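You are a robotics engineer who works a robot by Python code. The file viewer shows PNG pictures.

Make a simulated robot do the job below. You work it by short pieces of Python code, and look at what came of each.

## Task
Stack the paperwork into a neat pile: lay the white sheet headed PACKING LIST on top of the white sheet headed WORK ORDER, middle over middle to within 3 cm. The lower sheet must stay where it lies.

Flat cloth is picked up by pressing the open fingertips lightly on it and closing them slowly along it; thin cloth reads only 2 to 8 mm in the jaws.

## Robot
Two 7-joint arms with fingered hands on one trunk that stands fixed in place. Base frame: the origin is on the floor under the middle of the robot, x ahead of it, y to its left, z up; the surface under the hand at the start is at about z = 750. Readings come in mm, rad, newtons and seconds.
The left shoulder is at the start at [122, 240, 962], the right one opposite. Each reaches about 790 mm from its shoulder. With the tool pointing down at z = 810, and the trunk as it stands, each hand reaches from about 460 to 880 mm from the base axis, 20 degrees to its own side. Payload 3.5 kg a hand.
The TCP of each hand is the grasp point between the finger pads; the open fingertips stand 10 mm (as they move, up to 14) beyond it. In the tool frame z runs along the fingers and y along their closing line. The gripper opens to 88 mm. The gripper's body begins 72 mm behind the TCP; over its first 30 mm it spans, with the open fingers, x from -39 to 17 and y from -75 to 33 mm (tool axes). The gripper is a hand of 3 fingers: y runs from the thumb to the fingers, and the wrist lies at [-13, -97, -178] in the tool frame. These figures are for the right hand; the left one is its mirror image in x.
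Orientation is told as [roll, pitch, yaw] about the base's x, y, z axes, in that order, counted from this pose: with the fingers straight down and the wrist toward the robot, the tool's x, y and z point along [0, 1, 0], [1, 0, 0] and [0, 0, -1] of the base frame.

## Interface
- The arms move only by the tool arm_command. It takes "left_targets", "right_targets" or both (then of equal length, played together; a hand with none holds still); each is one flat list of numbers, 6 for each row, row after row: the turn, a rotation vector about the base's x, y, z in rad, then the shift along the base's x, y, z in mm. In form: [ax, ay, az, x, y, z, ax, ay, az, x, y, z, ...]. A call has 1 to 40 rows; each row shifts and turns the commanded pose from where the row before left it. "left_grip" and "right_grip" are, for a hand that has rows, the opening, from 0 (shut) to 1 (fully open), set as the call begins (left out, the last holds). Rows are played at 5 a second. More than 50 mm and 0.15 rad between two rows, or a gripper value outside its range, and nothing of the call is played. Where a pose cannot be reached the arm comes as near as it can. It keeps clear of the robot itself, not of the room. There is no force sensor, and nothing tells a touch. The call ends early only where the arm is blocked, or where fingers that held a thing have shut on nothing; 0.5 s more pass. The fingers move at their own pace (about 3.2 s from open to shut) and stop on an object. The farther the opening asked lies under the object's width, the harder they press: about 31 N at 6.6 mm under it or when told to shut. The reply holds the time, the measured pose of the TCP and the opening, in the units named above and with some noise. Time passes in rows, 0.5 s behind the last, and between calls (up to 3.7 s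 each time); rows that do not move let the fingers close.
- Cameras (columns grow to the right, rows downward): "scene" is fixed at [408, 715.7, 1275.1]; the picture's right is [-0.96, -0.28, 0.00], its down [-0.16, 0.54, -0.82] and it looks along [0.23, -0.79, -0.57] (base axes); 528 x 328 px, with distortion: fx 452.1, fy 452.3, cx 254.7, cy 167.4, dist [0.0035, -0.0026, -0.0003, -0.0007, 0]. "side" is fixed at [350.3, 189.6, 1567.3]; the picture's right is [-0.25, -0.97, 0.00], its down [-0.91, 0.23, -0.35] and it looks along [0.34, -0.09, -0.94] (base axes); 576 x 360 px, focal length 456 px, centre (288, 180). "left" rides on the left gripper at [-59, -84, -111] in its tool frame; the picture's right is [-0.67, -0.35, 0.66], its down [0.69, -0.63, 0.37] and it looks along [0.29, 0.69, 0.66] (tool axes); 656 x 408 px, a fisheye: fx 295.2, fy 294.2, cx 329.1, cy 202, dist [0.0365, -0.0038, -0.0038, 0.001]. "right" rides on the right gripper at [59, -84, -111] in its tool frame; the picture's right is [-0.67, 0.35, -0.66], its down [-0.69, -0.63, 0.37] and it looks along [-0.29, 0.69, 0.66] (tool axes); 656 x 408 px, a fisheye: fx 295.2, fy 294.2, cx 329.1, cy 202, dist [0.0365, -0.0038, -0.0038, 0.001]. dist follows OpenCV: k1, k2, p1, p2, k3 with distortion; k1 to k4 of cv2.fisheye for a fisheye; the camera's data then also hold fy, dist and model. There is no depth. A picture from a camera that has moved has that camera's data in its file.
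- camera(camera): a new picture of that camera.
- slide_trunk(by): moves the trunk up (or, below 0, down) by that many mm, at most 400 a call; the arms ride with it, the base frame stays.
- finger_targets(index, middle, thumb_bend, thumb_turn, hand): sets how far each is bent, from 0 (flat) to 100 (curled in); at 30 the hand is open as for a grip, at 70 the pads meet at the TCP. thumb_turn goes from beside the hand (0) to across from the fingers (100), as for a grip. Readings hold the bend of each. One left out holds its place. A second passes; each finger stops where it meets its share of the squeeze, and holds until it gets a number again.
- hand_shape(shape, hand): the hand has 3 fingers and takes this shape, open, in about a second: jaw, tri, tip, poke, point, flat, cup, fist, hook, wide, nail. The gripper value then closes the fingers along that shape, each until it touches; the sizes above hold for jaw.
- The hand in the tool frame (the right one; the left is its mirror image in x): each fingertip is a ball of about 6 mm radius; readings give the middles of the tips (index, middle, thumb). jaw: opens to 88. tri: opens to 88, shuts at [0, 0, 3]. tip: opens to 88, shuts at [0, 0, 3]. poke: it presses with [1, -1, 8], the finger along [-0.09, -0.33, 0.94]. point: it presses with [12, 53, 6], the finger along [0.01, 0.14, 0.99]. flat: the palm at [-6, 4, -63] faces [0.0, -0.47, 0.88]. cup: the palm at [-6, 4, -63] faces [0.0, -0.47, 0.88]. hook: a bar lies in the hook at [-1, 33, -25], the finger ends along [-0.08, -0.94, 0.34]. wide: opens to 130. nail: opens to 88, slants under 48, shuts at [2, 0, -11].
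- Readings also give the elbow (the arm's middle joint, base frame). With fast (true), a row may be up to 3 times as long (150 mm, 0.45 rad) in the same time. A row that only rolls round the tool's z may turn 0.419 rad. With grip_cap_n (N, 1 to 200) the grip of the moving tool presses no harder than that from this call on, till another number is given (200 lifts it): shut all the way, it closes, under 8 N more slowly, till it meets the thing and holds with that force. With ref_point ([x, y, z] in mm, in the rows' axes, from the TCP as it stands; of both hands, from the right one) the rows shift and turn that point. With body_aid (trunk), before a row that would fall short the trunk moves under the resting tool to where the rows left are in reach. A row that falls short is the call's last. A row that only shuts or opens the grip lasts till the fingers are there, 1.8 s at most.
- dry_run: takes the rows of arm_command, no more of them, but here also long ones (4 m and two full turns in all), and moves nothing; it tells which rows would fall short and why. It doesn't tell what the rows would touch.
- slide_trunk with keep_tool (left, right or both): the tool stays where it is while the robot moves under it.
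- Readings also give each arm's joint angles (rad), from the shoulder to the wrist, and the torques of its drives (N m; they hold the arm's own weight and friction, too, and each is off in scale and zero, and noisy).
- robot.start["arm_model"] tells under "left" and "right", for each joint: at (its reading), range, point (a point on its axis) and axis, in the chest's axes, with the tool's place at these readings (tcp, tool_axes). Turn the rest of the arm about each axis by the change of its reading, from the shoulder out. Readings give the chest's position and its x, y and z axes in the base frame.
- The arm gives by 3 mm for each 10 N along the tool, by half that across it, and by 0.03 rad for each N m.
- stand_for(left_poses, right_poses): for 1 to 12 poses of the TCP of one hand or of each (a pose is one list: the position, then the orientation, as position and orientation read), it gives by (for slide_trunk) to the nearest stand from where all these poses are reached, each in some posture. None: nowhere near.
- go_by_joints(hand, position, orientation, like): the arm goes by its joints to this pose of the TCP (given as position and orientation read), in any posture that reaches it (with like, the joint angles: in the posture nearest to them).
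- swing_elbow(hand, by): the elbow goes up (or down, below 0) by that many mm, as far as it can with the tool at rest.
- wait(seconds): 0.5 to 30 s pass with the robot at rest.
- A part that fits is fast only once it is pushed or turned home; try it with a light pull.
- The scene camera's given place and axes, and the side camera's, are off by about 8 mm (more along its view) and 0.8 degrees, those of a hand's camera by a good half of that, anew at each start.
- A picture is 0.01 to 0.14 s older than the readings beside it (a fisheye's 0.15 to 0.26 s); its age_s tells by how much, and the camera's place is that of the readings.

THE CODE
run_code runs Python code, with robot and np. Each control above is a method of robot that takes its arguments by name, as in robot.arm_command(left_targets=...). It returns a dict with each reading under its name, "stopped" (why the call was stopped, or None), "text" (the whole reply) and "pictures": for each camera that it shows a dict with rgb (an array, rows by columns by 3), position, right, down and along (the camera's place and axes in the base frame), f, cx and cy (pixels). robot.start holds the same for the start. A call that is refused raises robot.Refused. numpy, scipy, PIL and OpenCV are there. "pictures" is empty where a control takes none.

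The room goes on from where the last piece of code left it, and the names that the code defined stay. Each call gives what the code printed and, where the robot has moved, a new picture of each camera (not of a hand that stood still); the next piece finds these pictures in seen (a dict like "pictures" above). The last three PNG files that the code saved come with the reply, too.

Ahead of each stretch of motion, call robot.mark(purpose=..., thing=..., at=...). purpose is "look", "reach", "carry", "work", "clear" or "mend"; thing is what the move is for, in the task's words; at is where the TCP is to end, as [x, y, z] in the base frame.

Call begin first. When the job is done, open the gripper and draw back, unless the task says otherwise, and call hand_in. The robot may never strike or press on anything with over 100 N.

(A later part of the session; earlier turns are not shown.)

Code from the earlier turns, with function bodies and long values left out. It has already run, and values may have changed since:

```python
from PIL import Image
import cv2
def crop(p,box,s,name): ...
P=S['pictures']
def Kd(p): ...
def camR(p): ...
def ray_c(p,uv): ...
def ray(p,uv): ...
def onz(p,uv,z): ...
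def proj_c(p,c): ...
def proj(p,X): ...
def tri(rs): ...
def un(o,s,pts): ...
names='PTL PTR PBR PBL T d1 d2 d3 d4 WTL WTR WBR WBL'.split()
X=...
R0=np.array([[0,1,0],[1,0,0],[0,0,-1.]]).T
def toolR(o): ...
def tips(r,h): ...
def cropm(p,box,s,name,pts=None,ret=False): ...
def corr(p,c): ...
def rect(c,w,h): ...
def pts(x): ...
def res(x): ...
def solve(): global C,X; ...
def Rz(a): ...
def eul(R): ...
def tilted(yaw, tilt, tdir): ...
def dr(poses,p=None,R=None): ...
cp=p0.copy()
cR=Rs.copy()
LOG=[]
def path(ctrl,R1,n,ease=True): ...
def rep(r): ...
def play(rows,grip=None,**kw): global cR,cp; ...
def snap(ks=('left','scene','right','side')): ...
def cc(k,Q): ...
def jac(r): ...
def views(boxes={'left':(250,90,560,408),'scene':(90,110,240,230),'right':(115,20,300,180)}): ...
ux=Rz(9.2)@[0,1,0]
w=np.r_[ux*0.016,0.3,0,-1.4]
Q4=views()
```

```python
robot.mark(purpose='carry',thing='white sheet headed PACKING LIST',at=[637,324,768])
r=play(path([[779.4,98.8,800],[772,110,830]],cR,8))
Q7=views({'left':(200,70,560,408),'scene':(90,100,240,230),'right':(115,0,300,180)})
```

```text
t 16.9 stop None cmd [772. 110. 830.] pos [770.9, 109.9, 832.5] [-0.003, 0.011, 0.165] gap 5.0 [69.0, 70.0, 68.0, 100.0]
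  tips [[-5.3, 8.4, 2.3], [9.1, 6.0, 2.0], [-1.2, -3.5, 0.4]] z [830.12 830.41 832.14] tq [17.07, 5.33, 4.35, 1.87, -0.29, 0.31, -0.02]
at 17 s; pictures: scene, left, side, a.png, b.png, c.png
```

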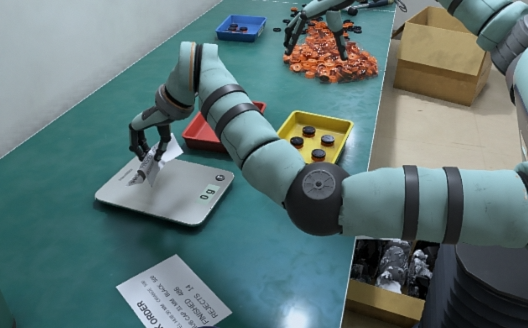

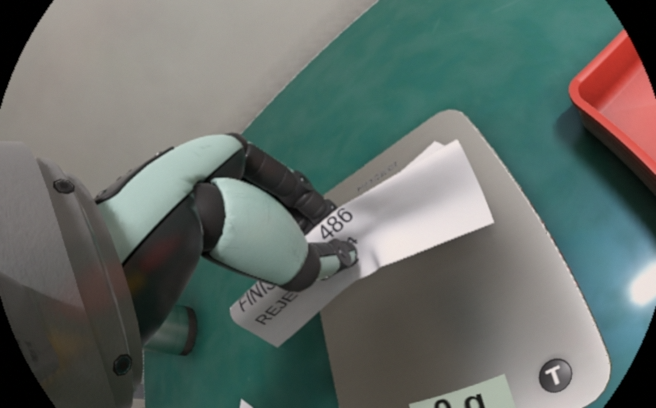

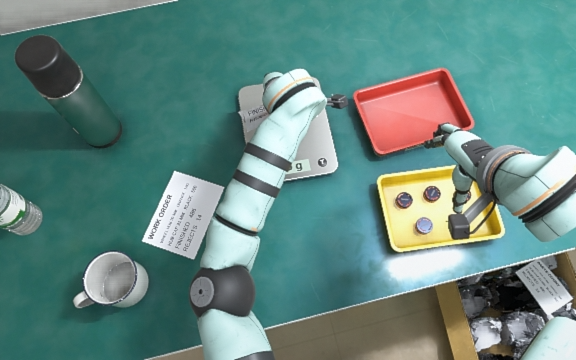

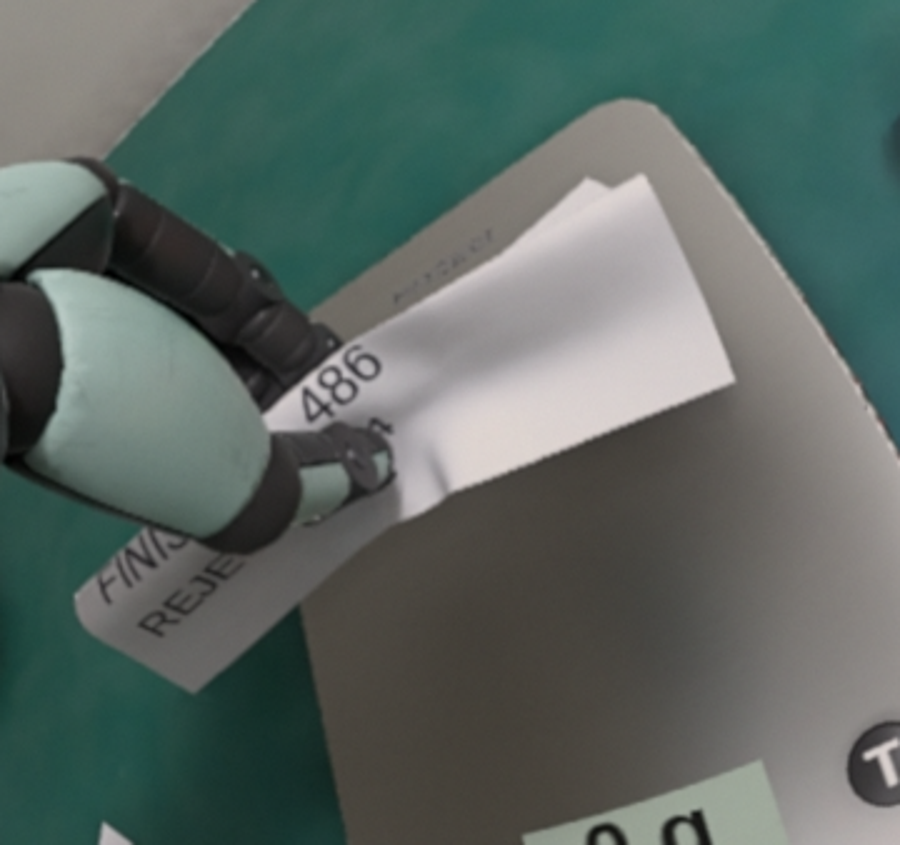

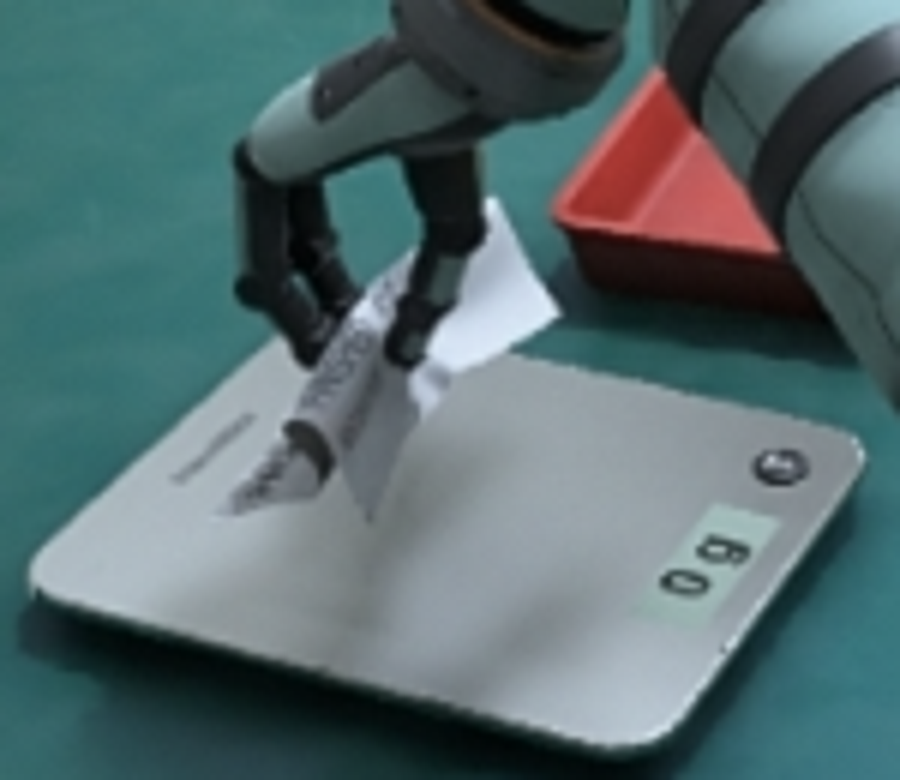

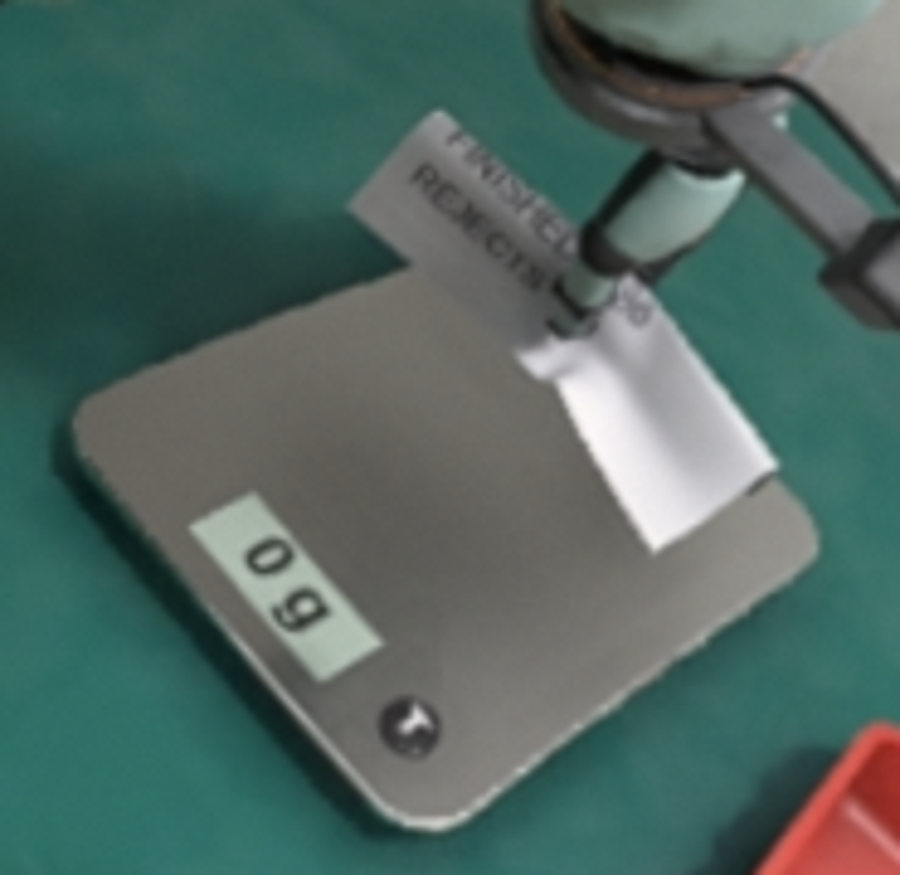

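```python
l=un((200,70),2.5,[None,(587,177),(737,381),(194,694)])
s=un((90,100),6,[(216,515),None,(565,315),(369,522)])
g=un((115,0),900/185,[None,None,(654,554),(346,207)])
Rn=toolR(r['left_orientation']);pn=np.array(r['left_position'])
for i in (2,3):
    Xc,e=tri([ray(cc(k,Q7),u[i]) for k,u in (('left',l),('scene',s),('right',g))]);print(names[i],Xc,np.array(e),Rn.T@(Xc-pn))
for z in (800,805,810,815,820):
    print(z,Rn.T@(onz(cc('scene',Q7),s[0],z)-pn),Rn.T@(onz(cc('left',Q7),l[1],z)-pn))
# ridge ends
for a,b,c in (((643,173),(492,197),(778,466)),((76,600),(300,422),(440,111))):
    Xc,e=tri([ray(cc('left',Q7),un((200,70),2.5,[a])[0]),ray(cc('scene',Q7),un((90,100),6,[b])[0]),ray(cc('right',Q7),un((115,0),900/185,[c])[0])]);print('ridge',Rn.T@(Xc-pn),np.array(e))
F=np.array([onz(cc('left',Q4),u,769) for u in un((250,90),900/310,[(443,27),(802,380),(103,848)])])
r4=LOG[4][1];print(F,np.degrees(np.arctan2(*(F[1]-F[2])[[1,0]])),toolR(r4['left_orientation']).T@((F[0]+F[2])/2-r4['left_position']))
for n,u in (('thermos',(103,130)),('mug',(125,280)),('bottle',(25,220))): print(n,onz(cc('side',P),u,750))
```

```text
PBR [748.5  40.9 807.1] [1.2 1.9 1. ] [-64.3 -33.1  26. ]
PBL [742.9 179.2 822.5] [0.6 0.4 0.6] [ 73.  -16.1   9.9]
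800 [47.1 41.4 31.9] [-75.1  35.1  32.3]
805 [53.4 38.2 26.9] [-74.4  30.9  27.4]
810 [59.7 34.9 21.9] [-73.6  26.7  22.4]
815 [66.  31.7 17. ] [-72.8  22.5  17.5]
820 [72.4 28.4 12. ] [-72.   18.3  12.5]
ridge [-75.2 -10.2 -10.3] [1.  1.8 1. ]
ridge [ 68.6   2.3 -21.6] [1.3 2.7 1.8]
[[846.1  30.6 769. ]
 [741.9  20.4 769. ]
 [727.2 166.2 769. ]] -84.21192627965677 [-2.8  8.5  8.6]
thermos [854.4 460.3 750. ]
mug [541.9 451.7 750. ]
bottle [699.6 622.2 750. ]
at 17 s; pictures: none, as the robot has not moved
```

```python
Rq=Rz(60.7)@R0
tgt=np.array([X[28],X[29],0])-Rq@[-2.5,5,0];print(tgt)
rows=path([[740,175,860],[tgt[0],tgt[1],855],[tgt[0],tgt[1],788]],Rq,17)
print(np.linalg.norm(rows[:,3:],axis=1).max(),np.linalg.norm(rows[:,:3],axis=1).max())
d=robot.dry_run(left_targets=[float(v) for v in rows.ravel()]+[0,0,0,0,0,-28])['text'];print(d)
if 'every row' in d:
    r=play(rows);print(r['left_elbow'],r['left_joint angles'])
    Q8=views({'left':(200,70,580,408),'scene':(90,190,260,328),'right':(0,0,150,110)})
```

```text
[635.6 326.4   0. ]
26.76380831799435 0.07131966322688083
every row is in reach
left fingertips at the last pose, as now bent (base frame): [[643.0, 331.0, 759.0], [629.0, 336.0, 760.0], [633.0, 322.0, 761.0]]
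t 20.7 stop None cmd [635.59 326.39 788.  ] pos [633.2, 327.3, 790.5] [0.003, -0.004, 1.057] gap 4.6 [70.0, 70.0, 68.0, 100.0]
  tips [[-5.4, 7.0, 3.5], [9.1, 6.0, 2.0], [-0.2, -4.0, 0.7]] z [787.01 788.55 789.78] tq [12.41, 9.21, 5.95, 0.87, -0.4, -0.3, -0.04]
[360.7, 441.9, 924.4] [1.381, 1.124, -0.791, 1.719, 1.737, -2.466, 2.691]
at 21 s; pictures: scene, left, side, a.png, b.png, c.png
```

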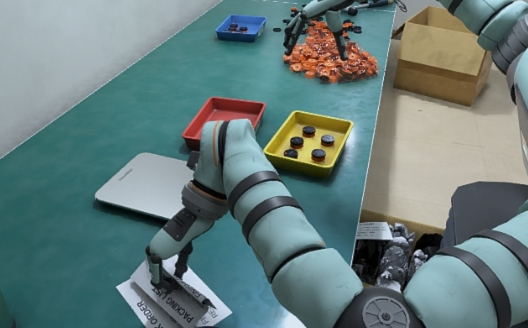

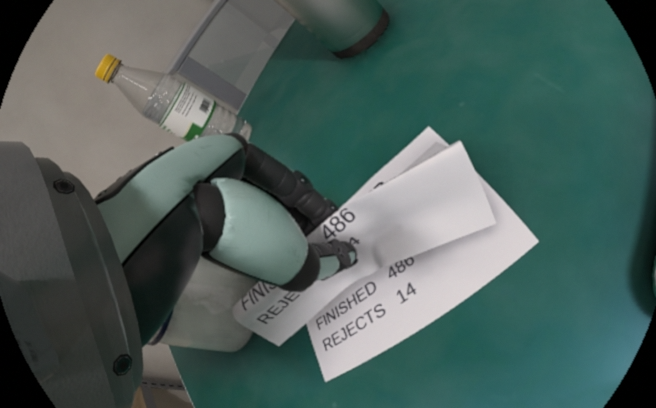

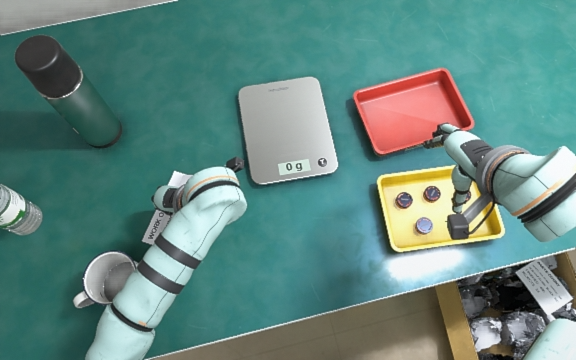

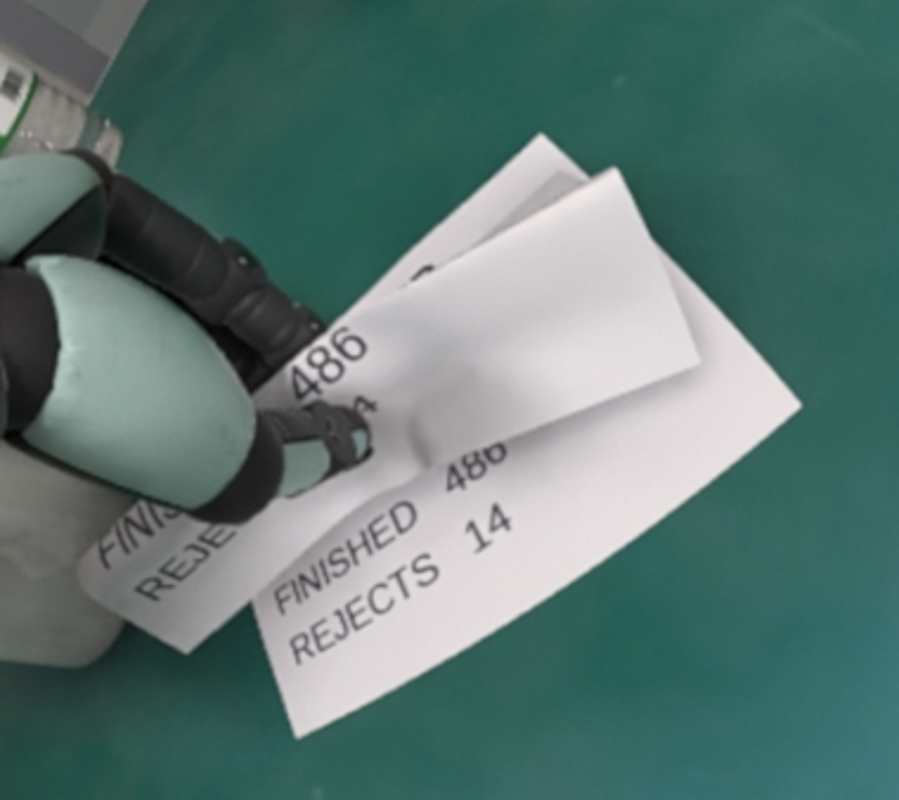

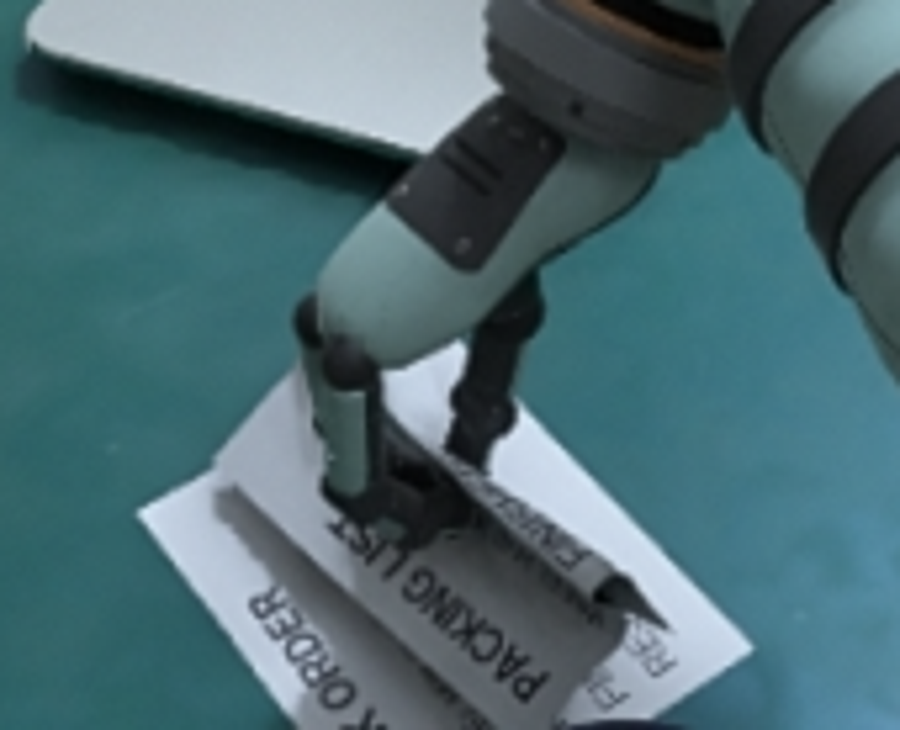

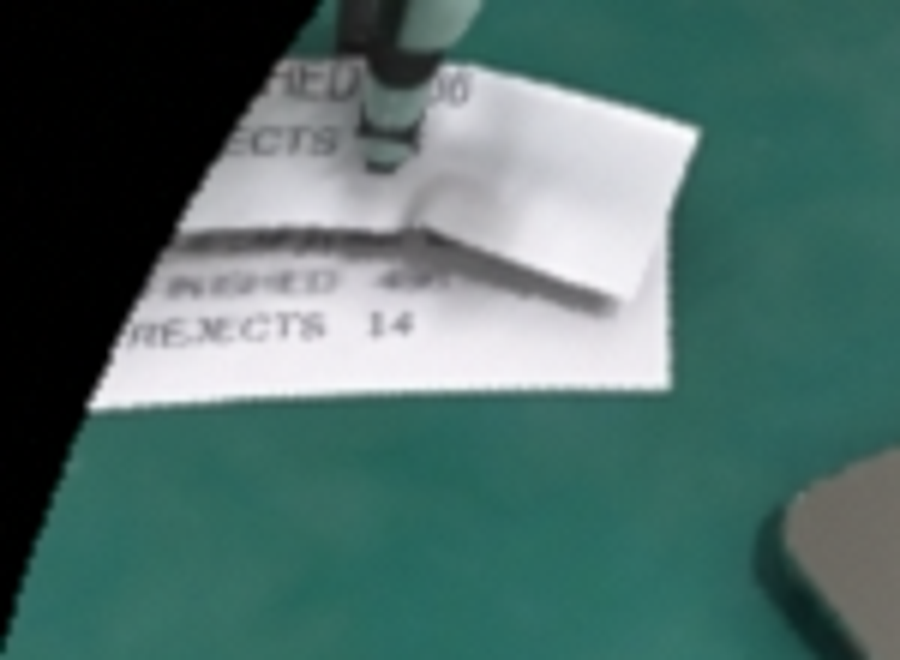

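```python
W8=np.array([onz(cc('left',Q8),u,750.5) for u in un((200,70),900/380,[(541,132),(803,405),(297,740)])]);print(W8,rect(X[28:32],X[32],X[33])[1:])
r=play(path([[tgt[0]+2,tgt[1]-0.7,762]],Rq,7))
Q9=views({'left':(200,70,580,408),'scene':(90,190,260,328),'right':(0,0,150,110)})
```

```text
[[729.6 333.8 750.5]
 [672.6 246.3 750.5]
 [549.8 325.8 750.5]] [[731.3 333.3 750.5]
 [673.7 244.8 750.5]
 [549.2 325.8 750.5]]
t 23.0 stop None cmd [637.59 325.69 762.  ] pos [636.4, 324.8, 764.1] [0.003, -0.004, 1.057] gap 4.6 [70.0, 70.0, 68.0, 100.0]
  tips [[-5.4, 7.0, 3.5], [9.1, 6.0, 2.0], [-0.2, -4.0, 0.7]] z [760.61 762.15 763.38] tq [12.44, 8.93, 5.69, 0.66, -0.38, -0.31, -0.01]
at 23 s; pictures: scene, left, side, a.png, b.png, c.png
```

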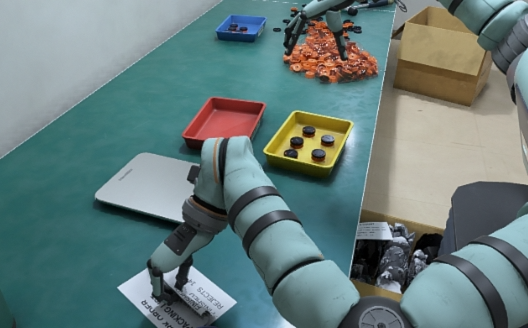

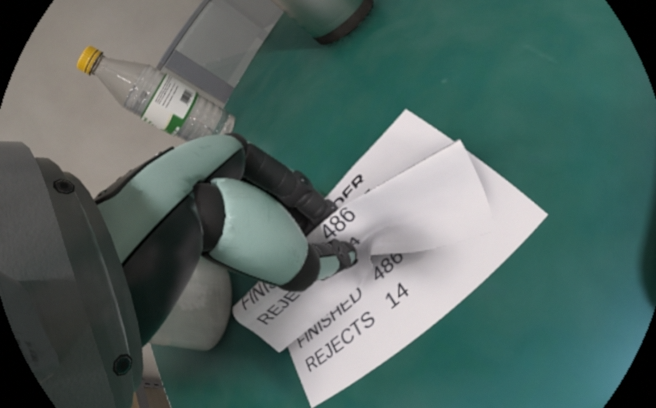

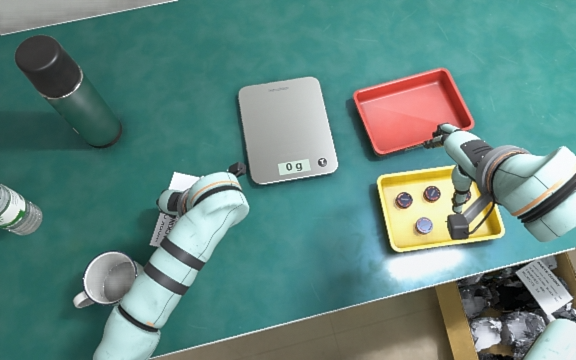

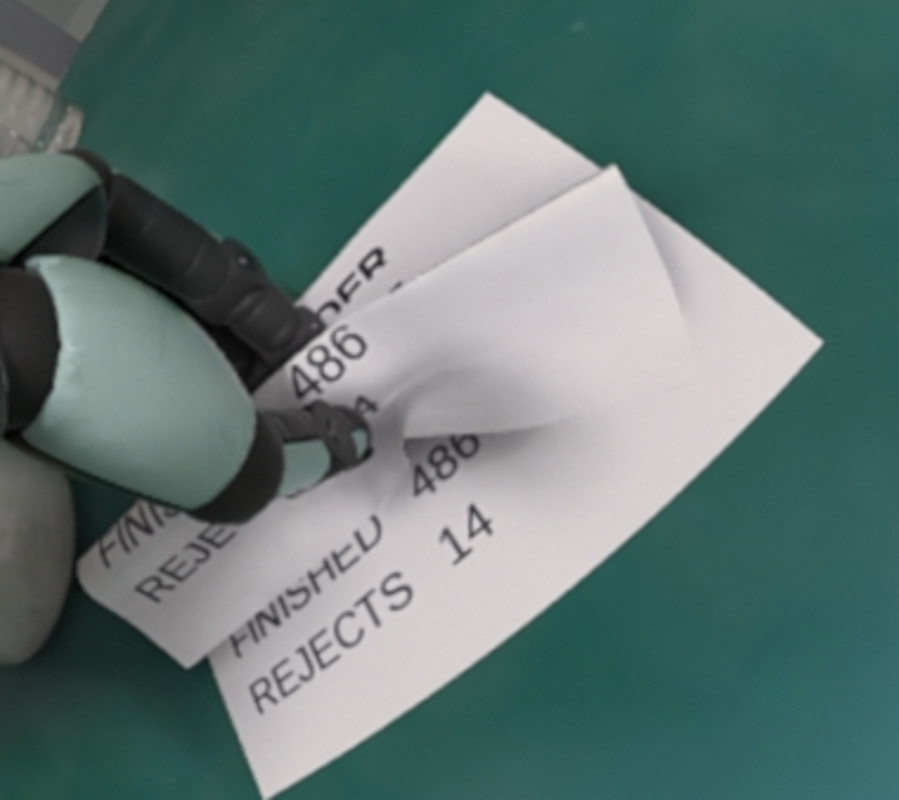

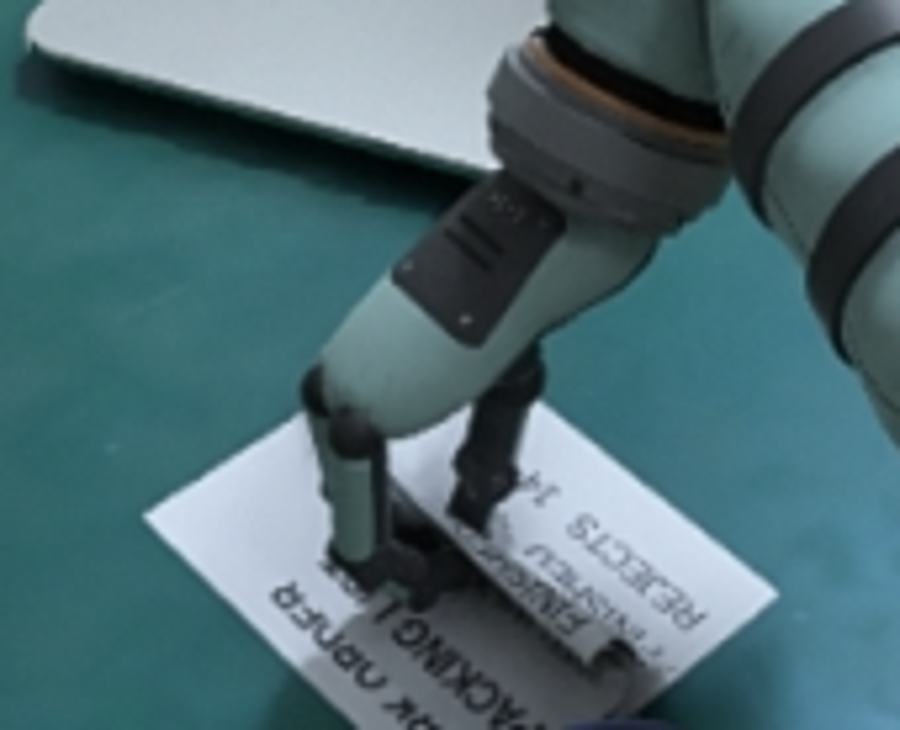

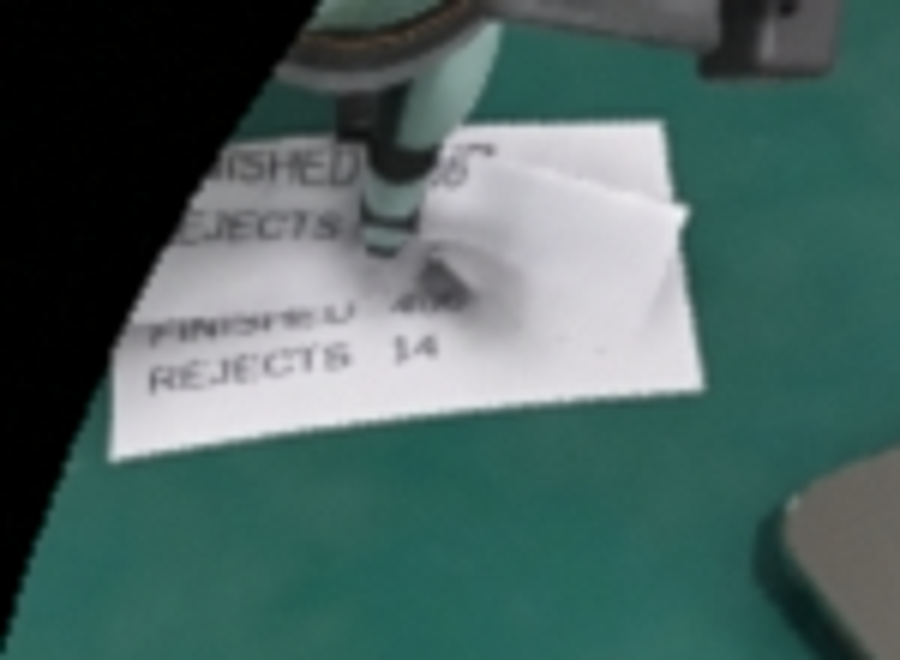

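```python
def avg(k,n=8):
    ps=[robot.camera(camera=k)['pictures'][k] for _ in range(n)]
    q=dict(ps[-1]);q['rgbf']=np.mean([p['rgb'].astype(float) for p in ps],0);return q
def enh(q,box,name,lo=120,hi=230,W=1100,pts=None):
    g=q['rgbf'].mean(2)[box[1]:box[3],box[0]:box[2]];s=W/g.shape[1]
    g=cv2.resize(g,None,fx=s,fy=s,interpolation=cv2.INTER_CUBIC)
    Image.fromarray(np.clip((g-lo)/(hi-lo)*255,0,255).astype('uint8')).save(name)
A={k:avg(k) for k in ('left','scene','right','side')}
enh(A['left'],(220,90,570,408),'a.png',150,220)
enh(A['scene'],(105,240,245,328),'b.png',60,235)
enh(A['right'],(10,5,130,85),'c.png',170,240)
W9=np.array([onz(cc('left',Q9),u,750.5) for u in un((200,70),900/380,[(487,91),(824,342),(264,801)])]);print(W9)
def cen(W): return (W[0]+W[2])/2,np.degrees(np.arctan2(*(W[1]-W[2])[[1,0]]))
print(cen(W8),cen(W9))
print([onz(cc('scene',Q9),u,750.5) for u in un((90,190),900/170,[(141,516),(780,595)])])
```

```text
[[728.  335.1 750.5]
 [680.5 241.3 750.5]
 [548.7 307.8 750.5]]
(array([639.7, 329.8, 750.5]), np.float64(-32.924818264857805)) (array([638.3, 321.5, 750.5]), np.float64(-26.77132030417498))
[array([728.7, 334.2, 750.5]), array([548.7, 307.3, 750.5])]
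at 23 s; pictures: a.png, b.png, c.png
```

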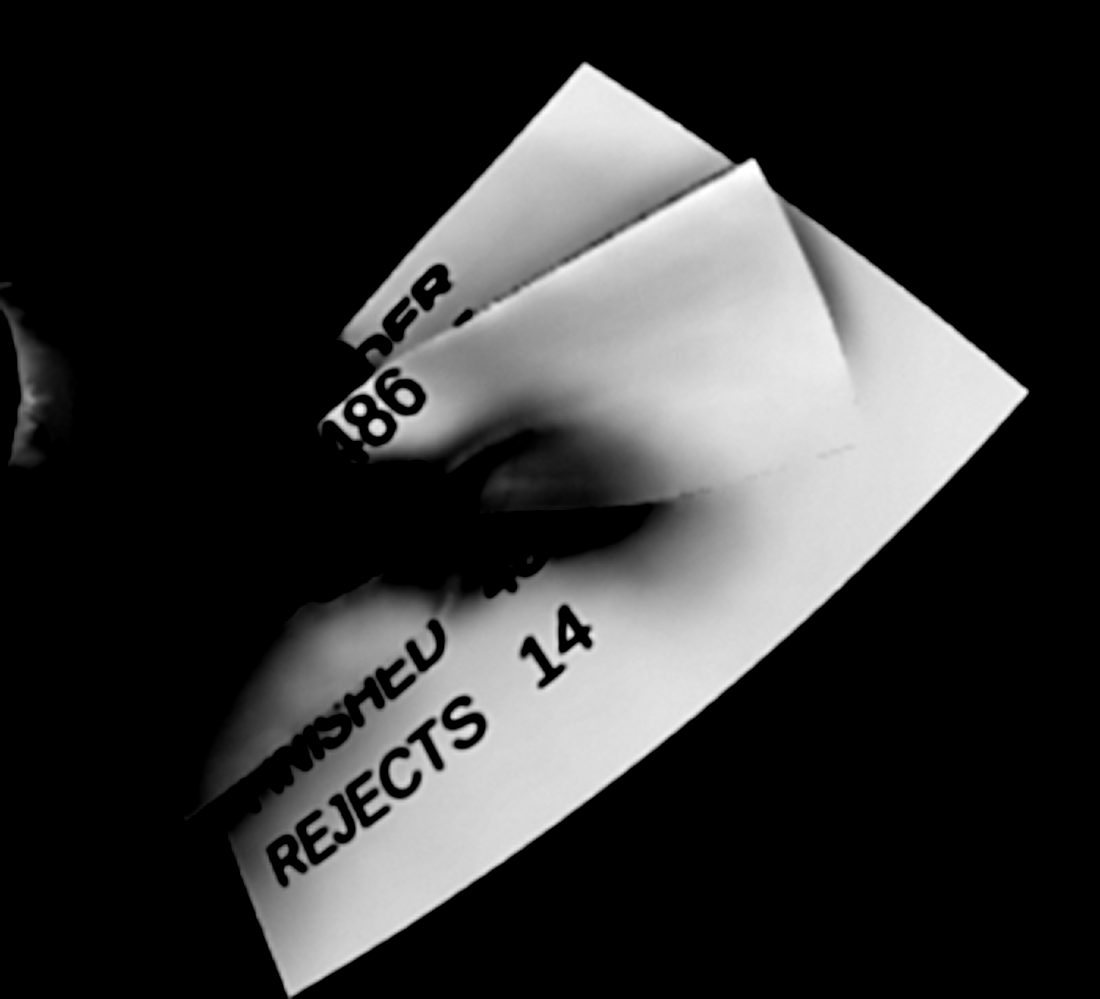

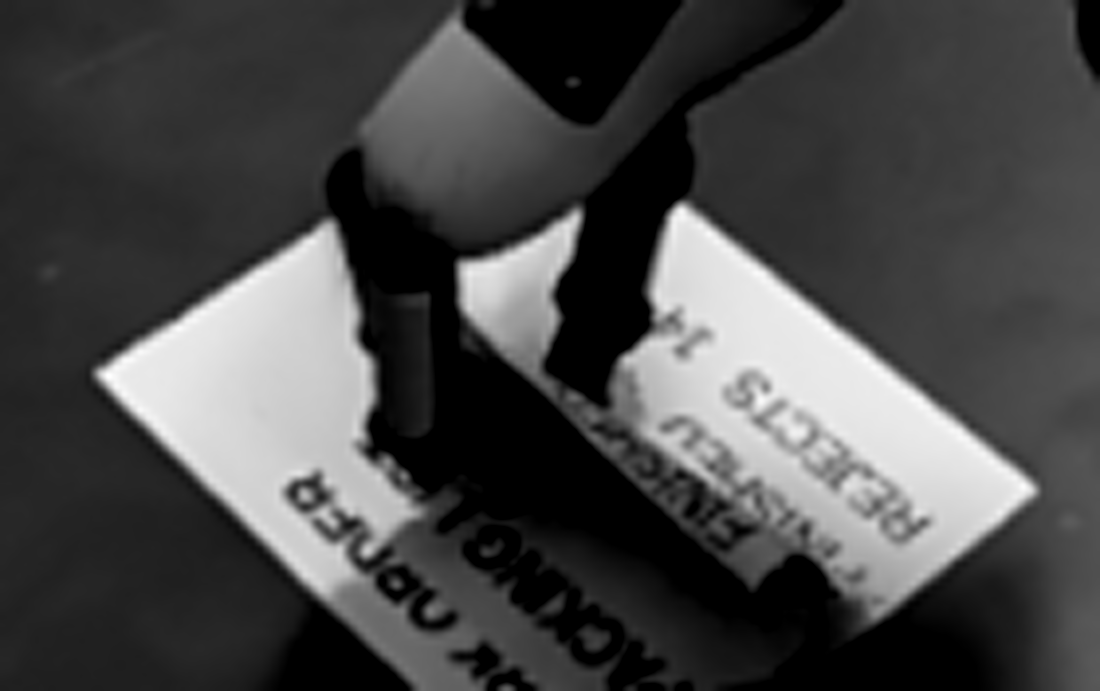

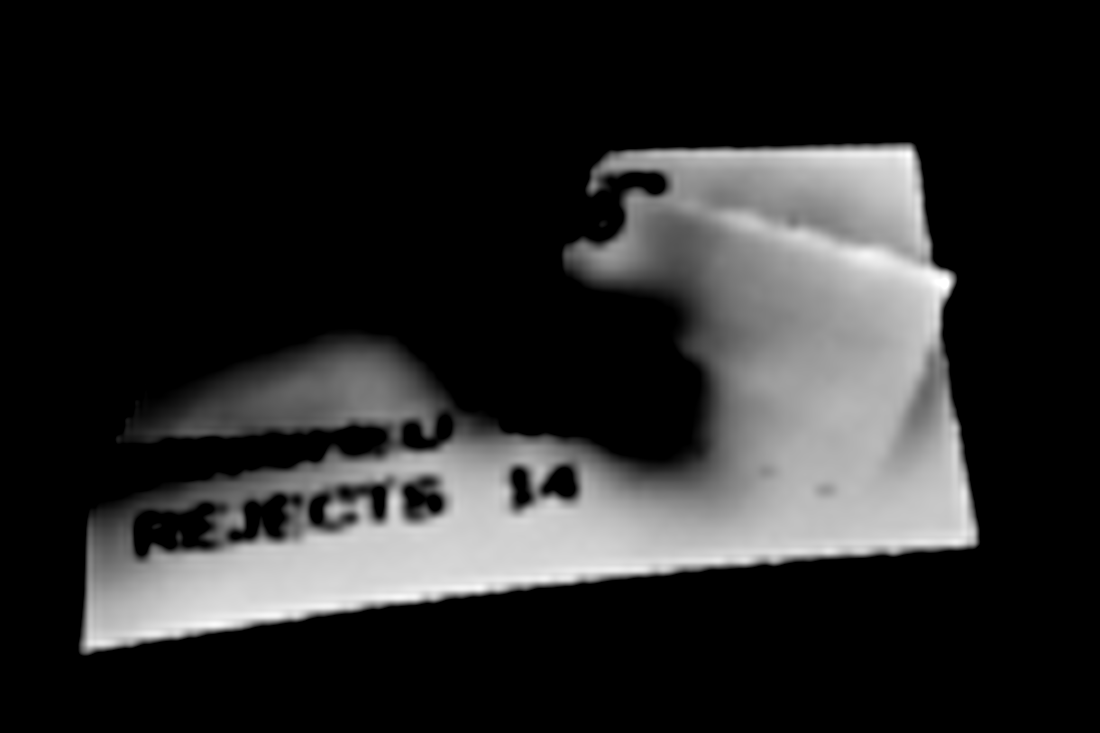

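```python
robot.mark(purpose='mend',thing='white sheet headed WORK ORDER',at=[637,326,776])
r=play(path([cp+[0,0,7]],Rq,3))
Q10=views({'left':(200,70,580,408),'scene':(90,190,260,328),'right':(0,0,150,110)})
W0=rect(X[28:32],X[32],X[33])
cropm(cc('left',Q10),(200,70,580,408),900/380,'a.png',W0);cropm(cc('scene',Q10),(90,190,260,328),900/170,'b.png',W0)
```

```text
t 23.9 stop None cmd [637.59 325.69 769.  ] pos [635.4, 324.6, 771.3] [0.003, -0.006, 1.057] gap 4.6 [70.0, 70.0, 68.0, 100.0]
  tips [[-5.4, 7.0, 3.5], [9.1, 6.0, 2.0], [-0.2, -4.0, 0.7]] z [767.83 769.36 770.58] tq [12.18, 9.19, 5.63, 0.82, -0.37, -0.3, 0.04]
at 24 s; pictures: scene, left, side, c.png, a.png, b.png
```

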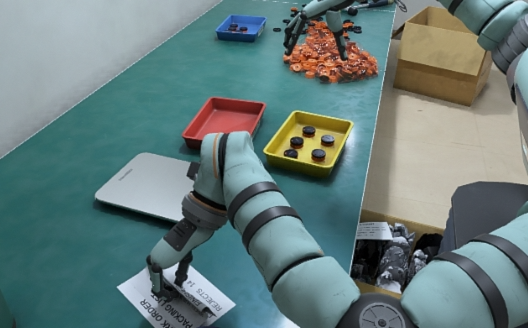

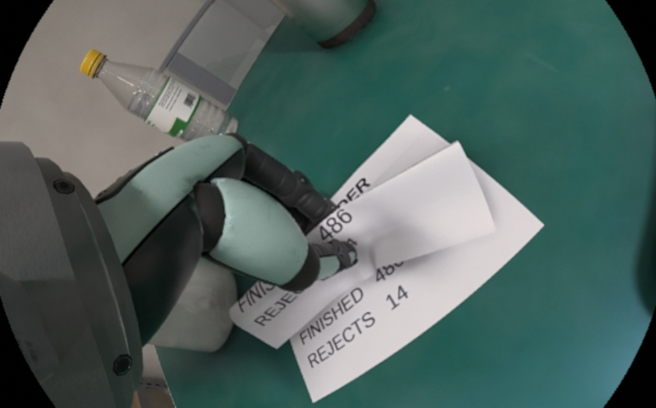

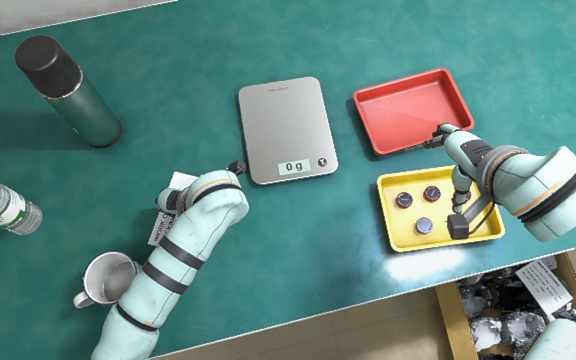

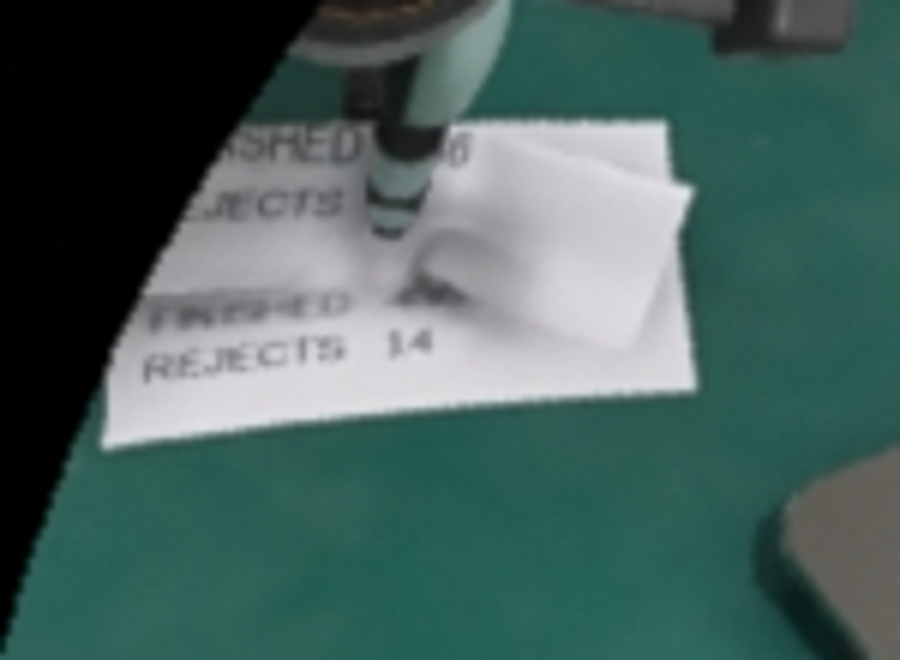

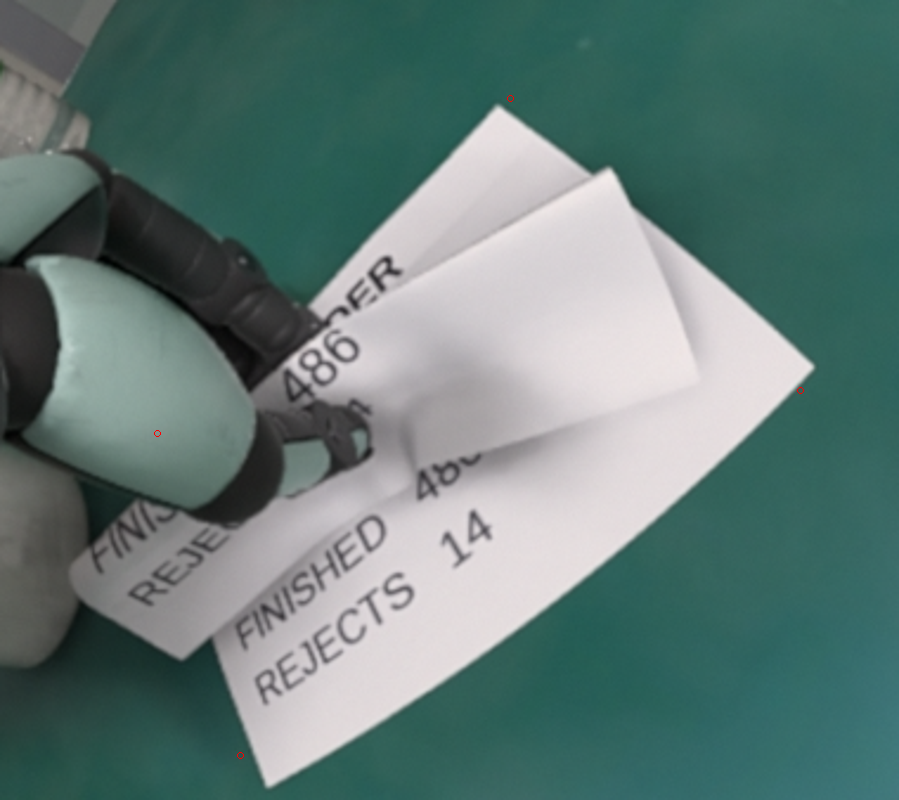

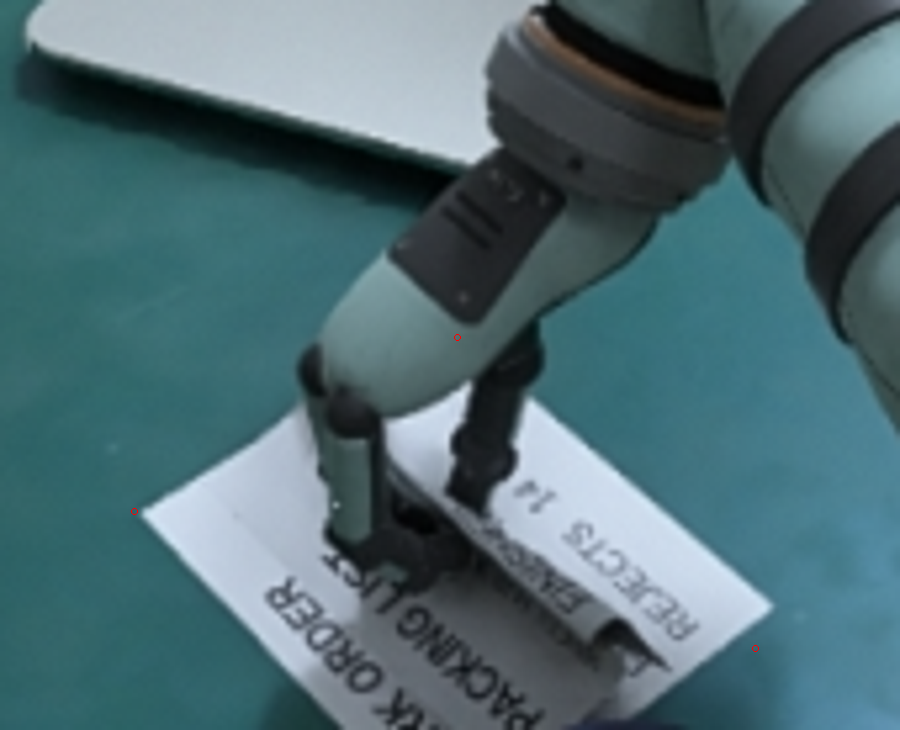

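```python
Ll=lambda a:un((200,70),900/380,a);Ls=lambda a:un((90,190),900/170,a);Lr=lambda a:un((0,0),6,a)
W10=np.array([onz(cc('left',Q10),u,750.5) for u in Ll([(498,103),(815,367),(268,789)])]);print(W10,cen(W10))
cW,aW=cen(W10);M=Rz(aW).T
for n,a,b,c in (('BR',(698,378),None,(630,350)),('BL',(183,660),(670,670),None),('ridgeR',(610,168),None,(695,187)),('ridgeL',(70,575),(618,622),None),('TR',(520,150),(228,510),None)):
    rs=[ray(cc(k,Q10),L([u])[0]) for k,L,u in (('left',Ll,a),('scene',Ls,b),('right',Lr,c)) if u]
    Xc,e=tri(rs);print(n,M@(Xc-cW),np.array(e))
print('BR on z',M@(onz(cc('left',Q10),Ll([(698,378)])[0],752)-cW),'tcp',M@(np.array(r['left_position'])-cW))
```

```text
[[729.8 336.7 750.5]
 [678.5 243.4 750.5]
 [548.1 313.8 750.5]] (array([639. , 325.3, 750.5]), np.float64(-28.375092423261318))
BR [ 58.4 -38.4  -1.3] [1.3 1.3]
BL [-75.6 -16.3  11.7] [0.3 0.3]
ridgeR [72.8 -9.3 26.9] [1.1 1.1]
ridgeL [-73.5   0.2  42.8] [2.2 2.2]
TR [64.7 32.6 -0.6] [3.9 3.9]
BR on z [ 56.9 -39.1   1.5] tcp [-2.8 -2.3 20.8]
at 24 s; pictures: none, as the robot has not moved
```

```python
dxy=Rz(aW)@[1.5,1.5,0]
robot.mark(purpose='carry',thing='white sheet headed PACKING LIST',at=[638,326,779])
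rows=[[0,0,np.radians(4.3)*f,dxy[0]*f,dxy[1]*f,z] for f,z in ((0,3),(0.15,3),(0.45,1.5),(0.4,0))]
print(robot.dry_run(left_targets=[float(v) for v in np.ravel(rows)])['text'])
r=play(rows)
robot.mark(purpose='clear',thing='white sheet headed PACKING LIST',at=[638,326,795])
r=play([[0,0,0,0,0,z] for z in (0,0,0,1,2,3,3,3,3,2)],0.7)
Q11=views({'left':(200,70,580,408),'scene':(90,190,260,328),'right':(0,0,150,110)})
```

```text
every row is in reach
left fingertips at the last pose, as now bent (base frame): [[646.0, 330.0, 776.0], [633.0, 335.0, 777.0], [637.0, 323.0, 778.0]]
t 25.1 stop None cmd [639.62 326.3  776.5 ] pos [638.1, 325.9, 778.7] [0.006, 0.0, 1.134] gap 4.6 [70.0, 70.0, 68.0, 100.0]
  tips [[-5.4, 7.0, 3.5], [9.1, 6.0, 2.0], [-0.2, -4.0, 0.7]] z [775.17 776.75 778.  ] tq [12.74, 8.23, 5.64, 0.72, -0.35, -0.41, 0.02]
t 28.4 stop None cmd [639.62 326.3  793.5 ] pos [637.8, 325.4, 796.3] [0.006, 0.0, 1.134] gap 60.9 [42.0, 42.0, 42.0, 99.0]
  tips [[-5.3, 37.6, 2.5], [9.3, 36.3, 2.5], [-0.2, -37.9, 2.8]] z [793.77 793.86 793.5 ] tq [13.22, 9.38, 6.19, 0.57, -0.44, -0.21, -0.01]
at 28 s; pictures: scene, left, side, a.png, b.png, c.png
```

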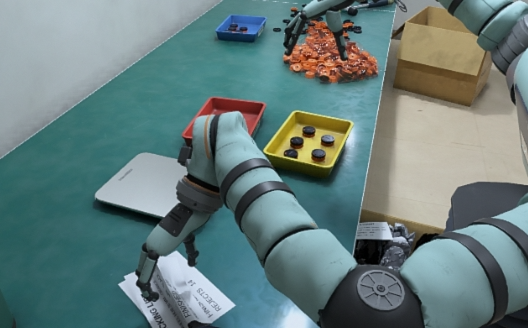

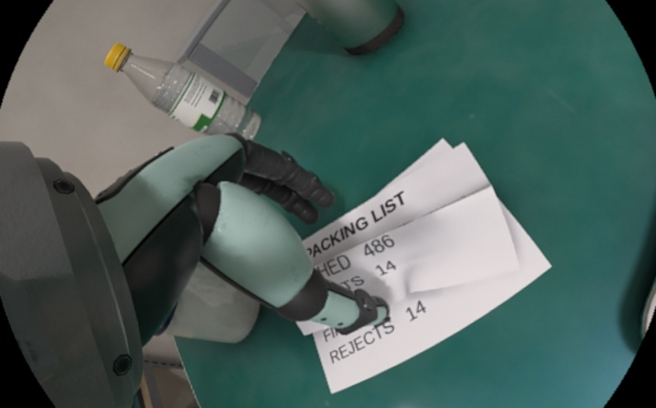

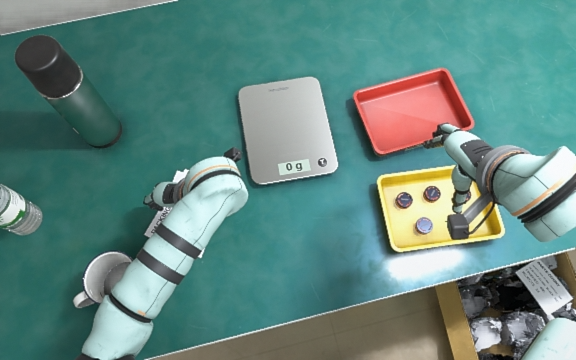

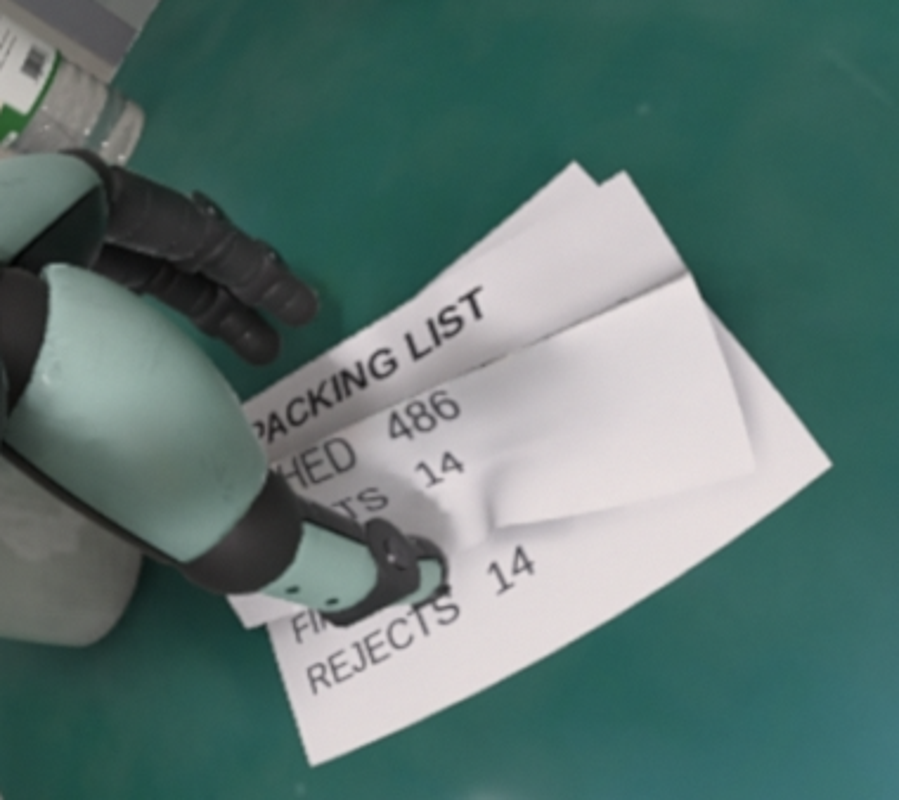

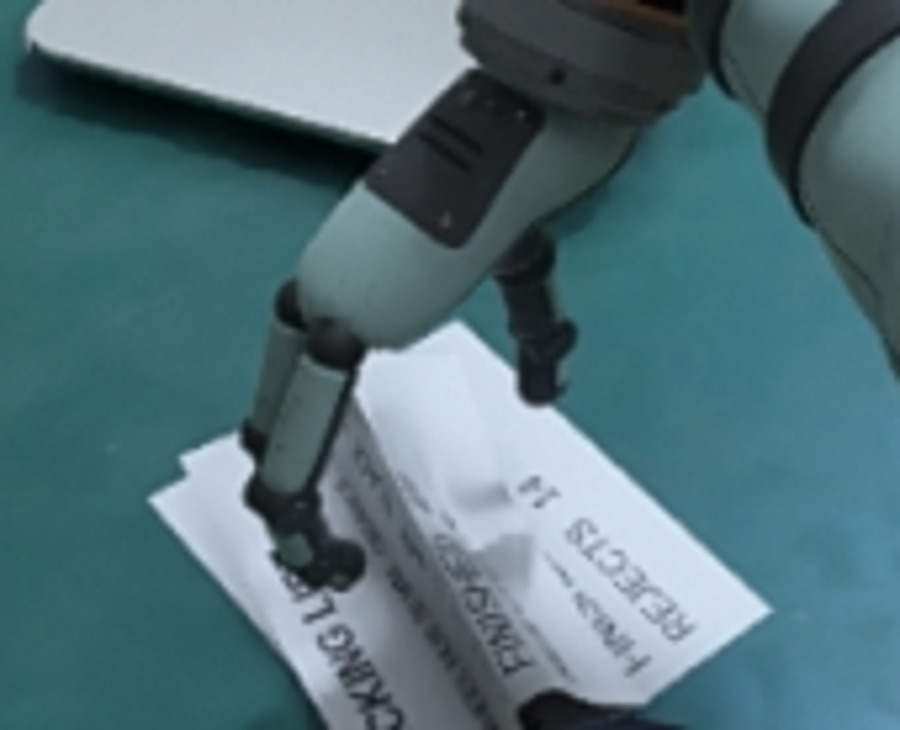

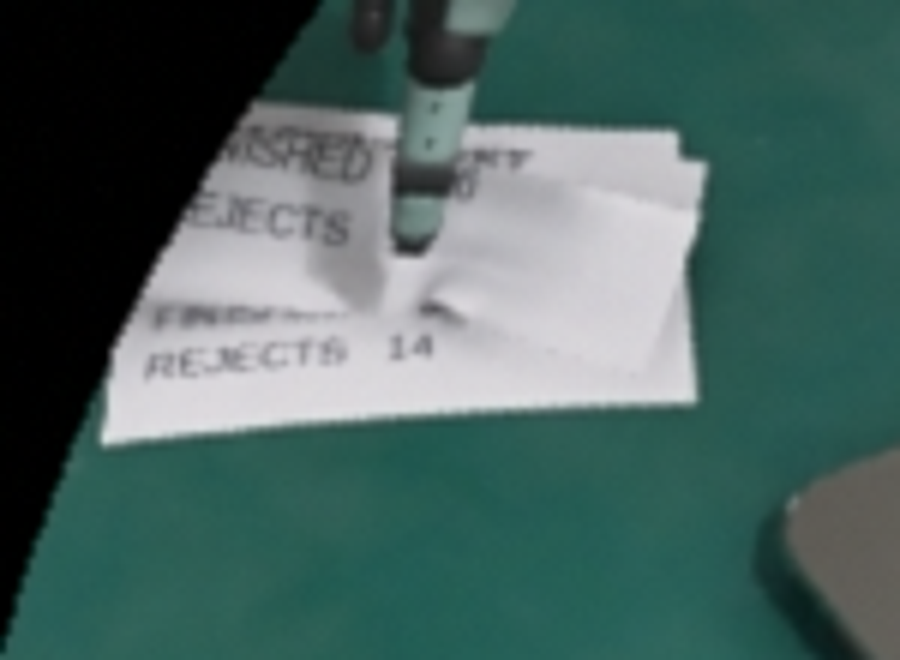

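```python
r=robot.wait(seconds=1.5);rep(r)
A={k:avg(k) for k in ('left','scene','right','side')}
enh(A['left'],(270,120,570,408),'a.png',90,225)
enh(A['scene'],(105,240,245,328),'b.png',30,235)
enh(A['side'],(125,155,245,275),'c.png',60,255,960)
```

```text
t 29.9 stop None cmd [639.62 326.3  793.5 ] pos [639.5, 325.9, 797.3] [0.006, 0.0, 1.134] gap 60.9 [42.0, 42.0, 42.0, 99.0]
  tips [[-5.3, 37.6, 2.5], [9.3, 36.3, 2.5], [-0.2, -37.9, 2.8]] z [794.77 794.86 794.5 ] tq [12.42, 8.32, 5.6, 0.73, -0.38, -0.28, 0.01]
at 30 s; pictures: scene, side, a.png, b.png, c.png
```

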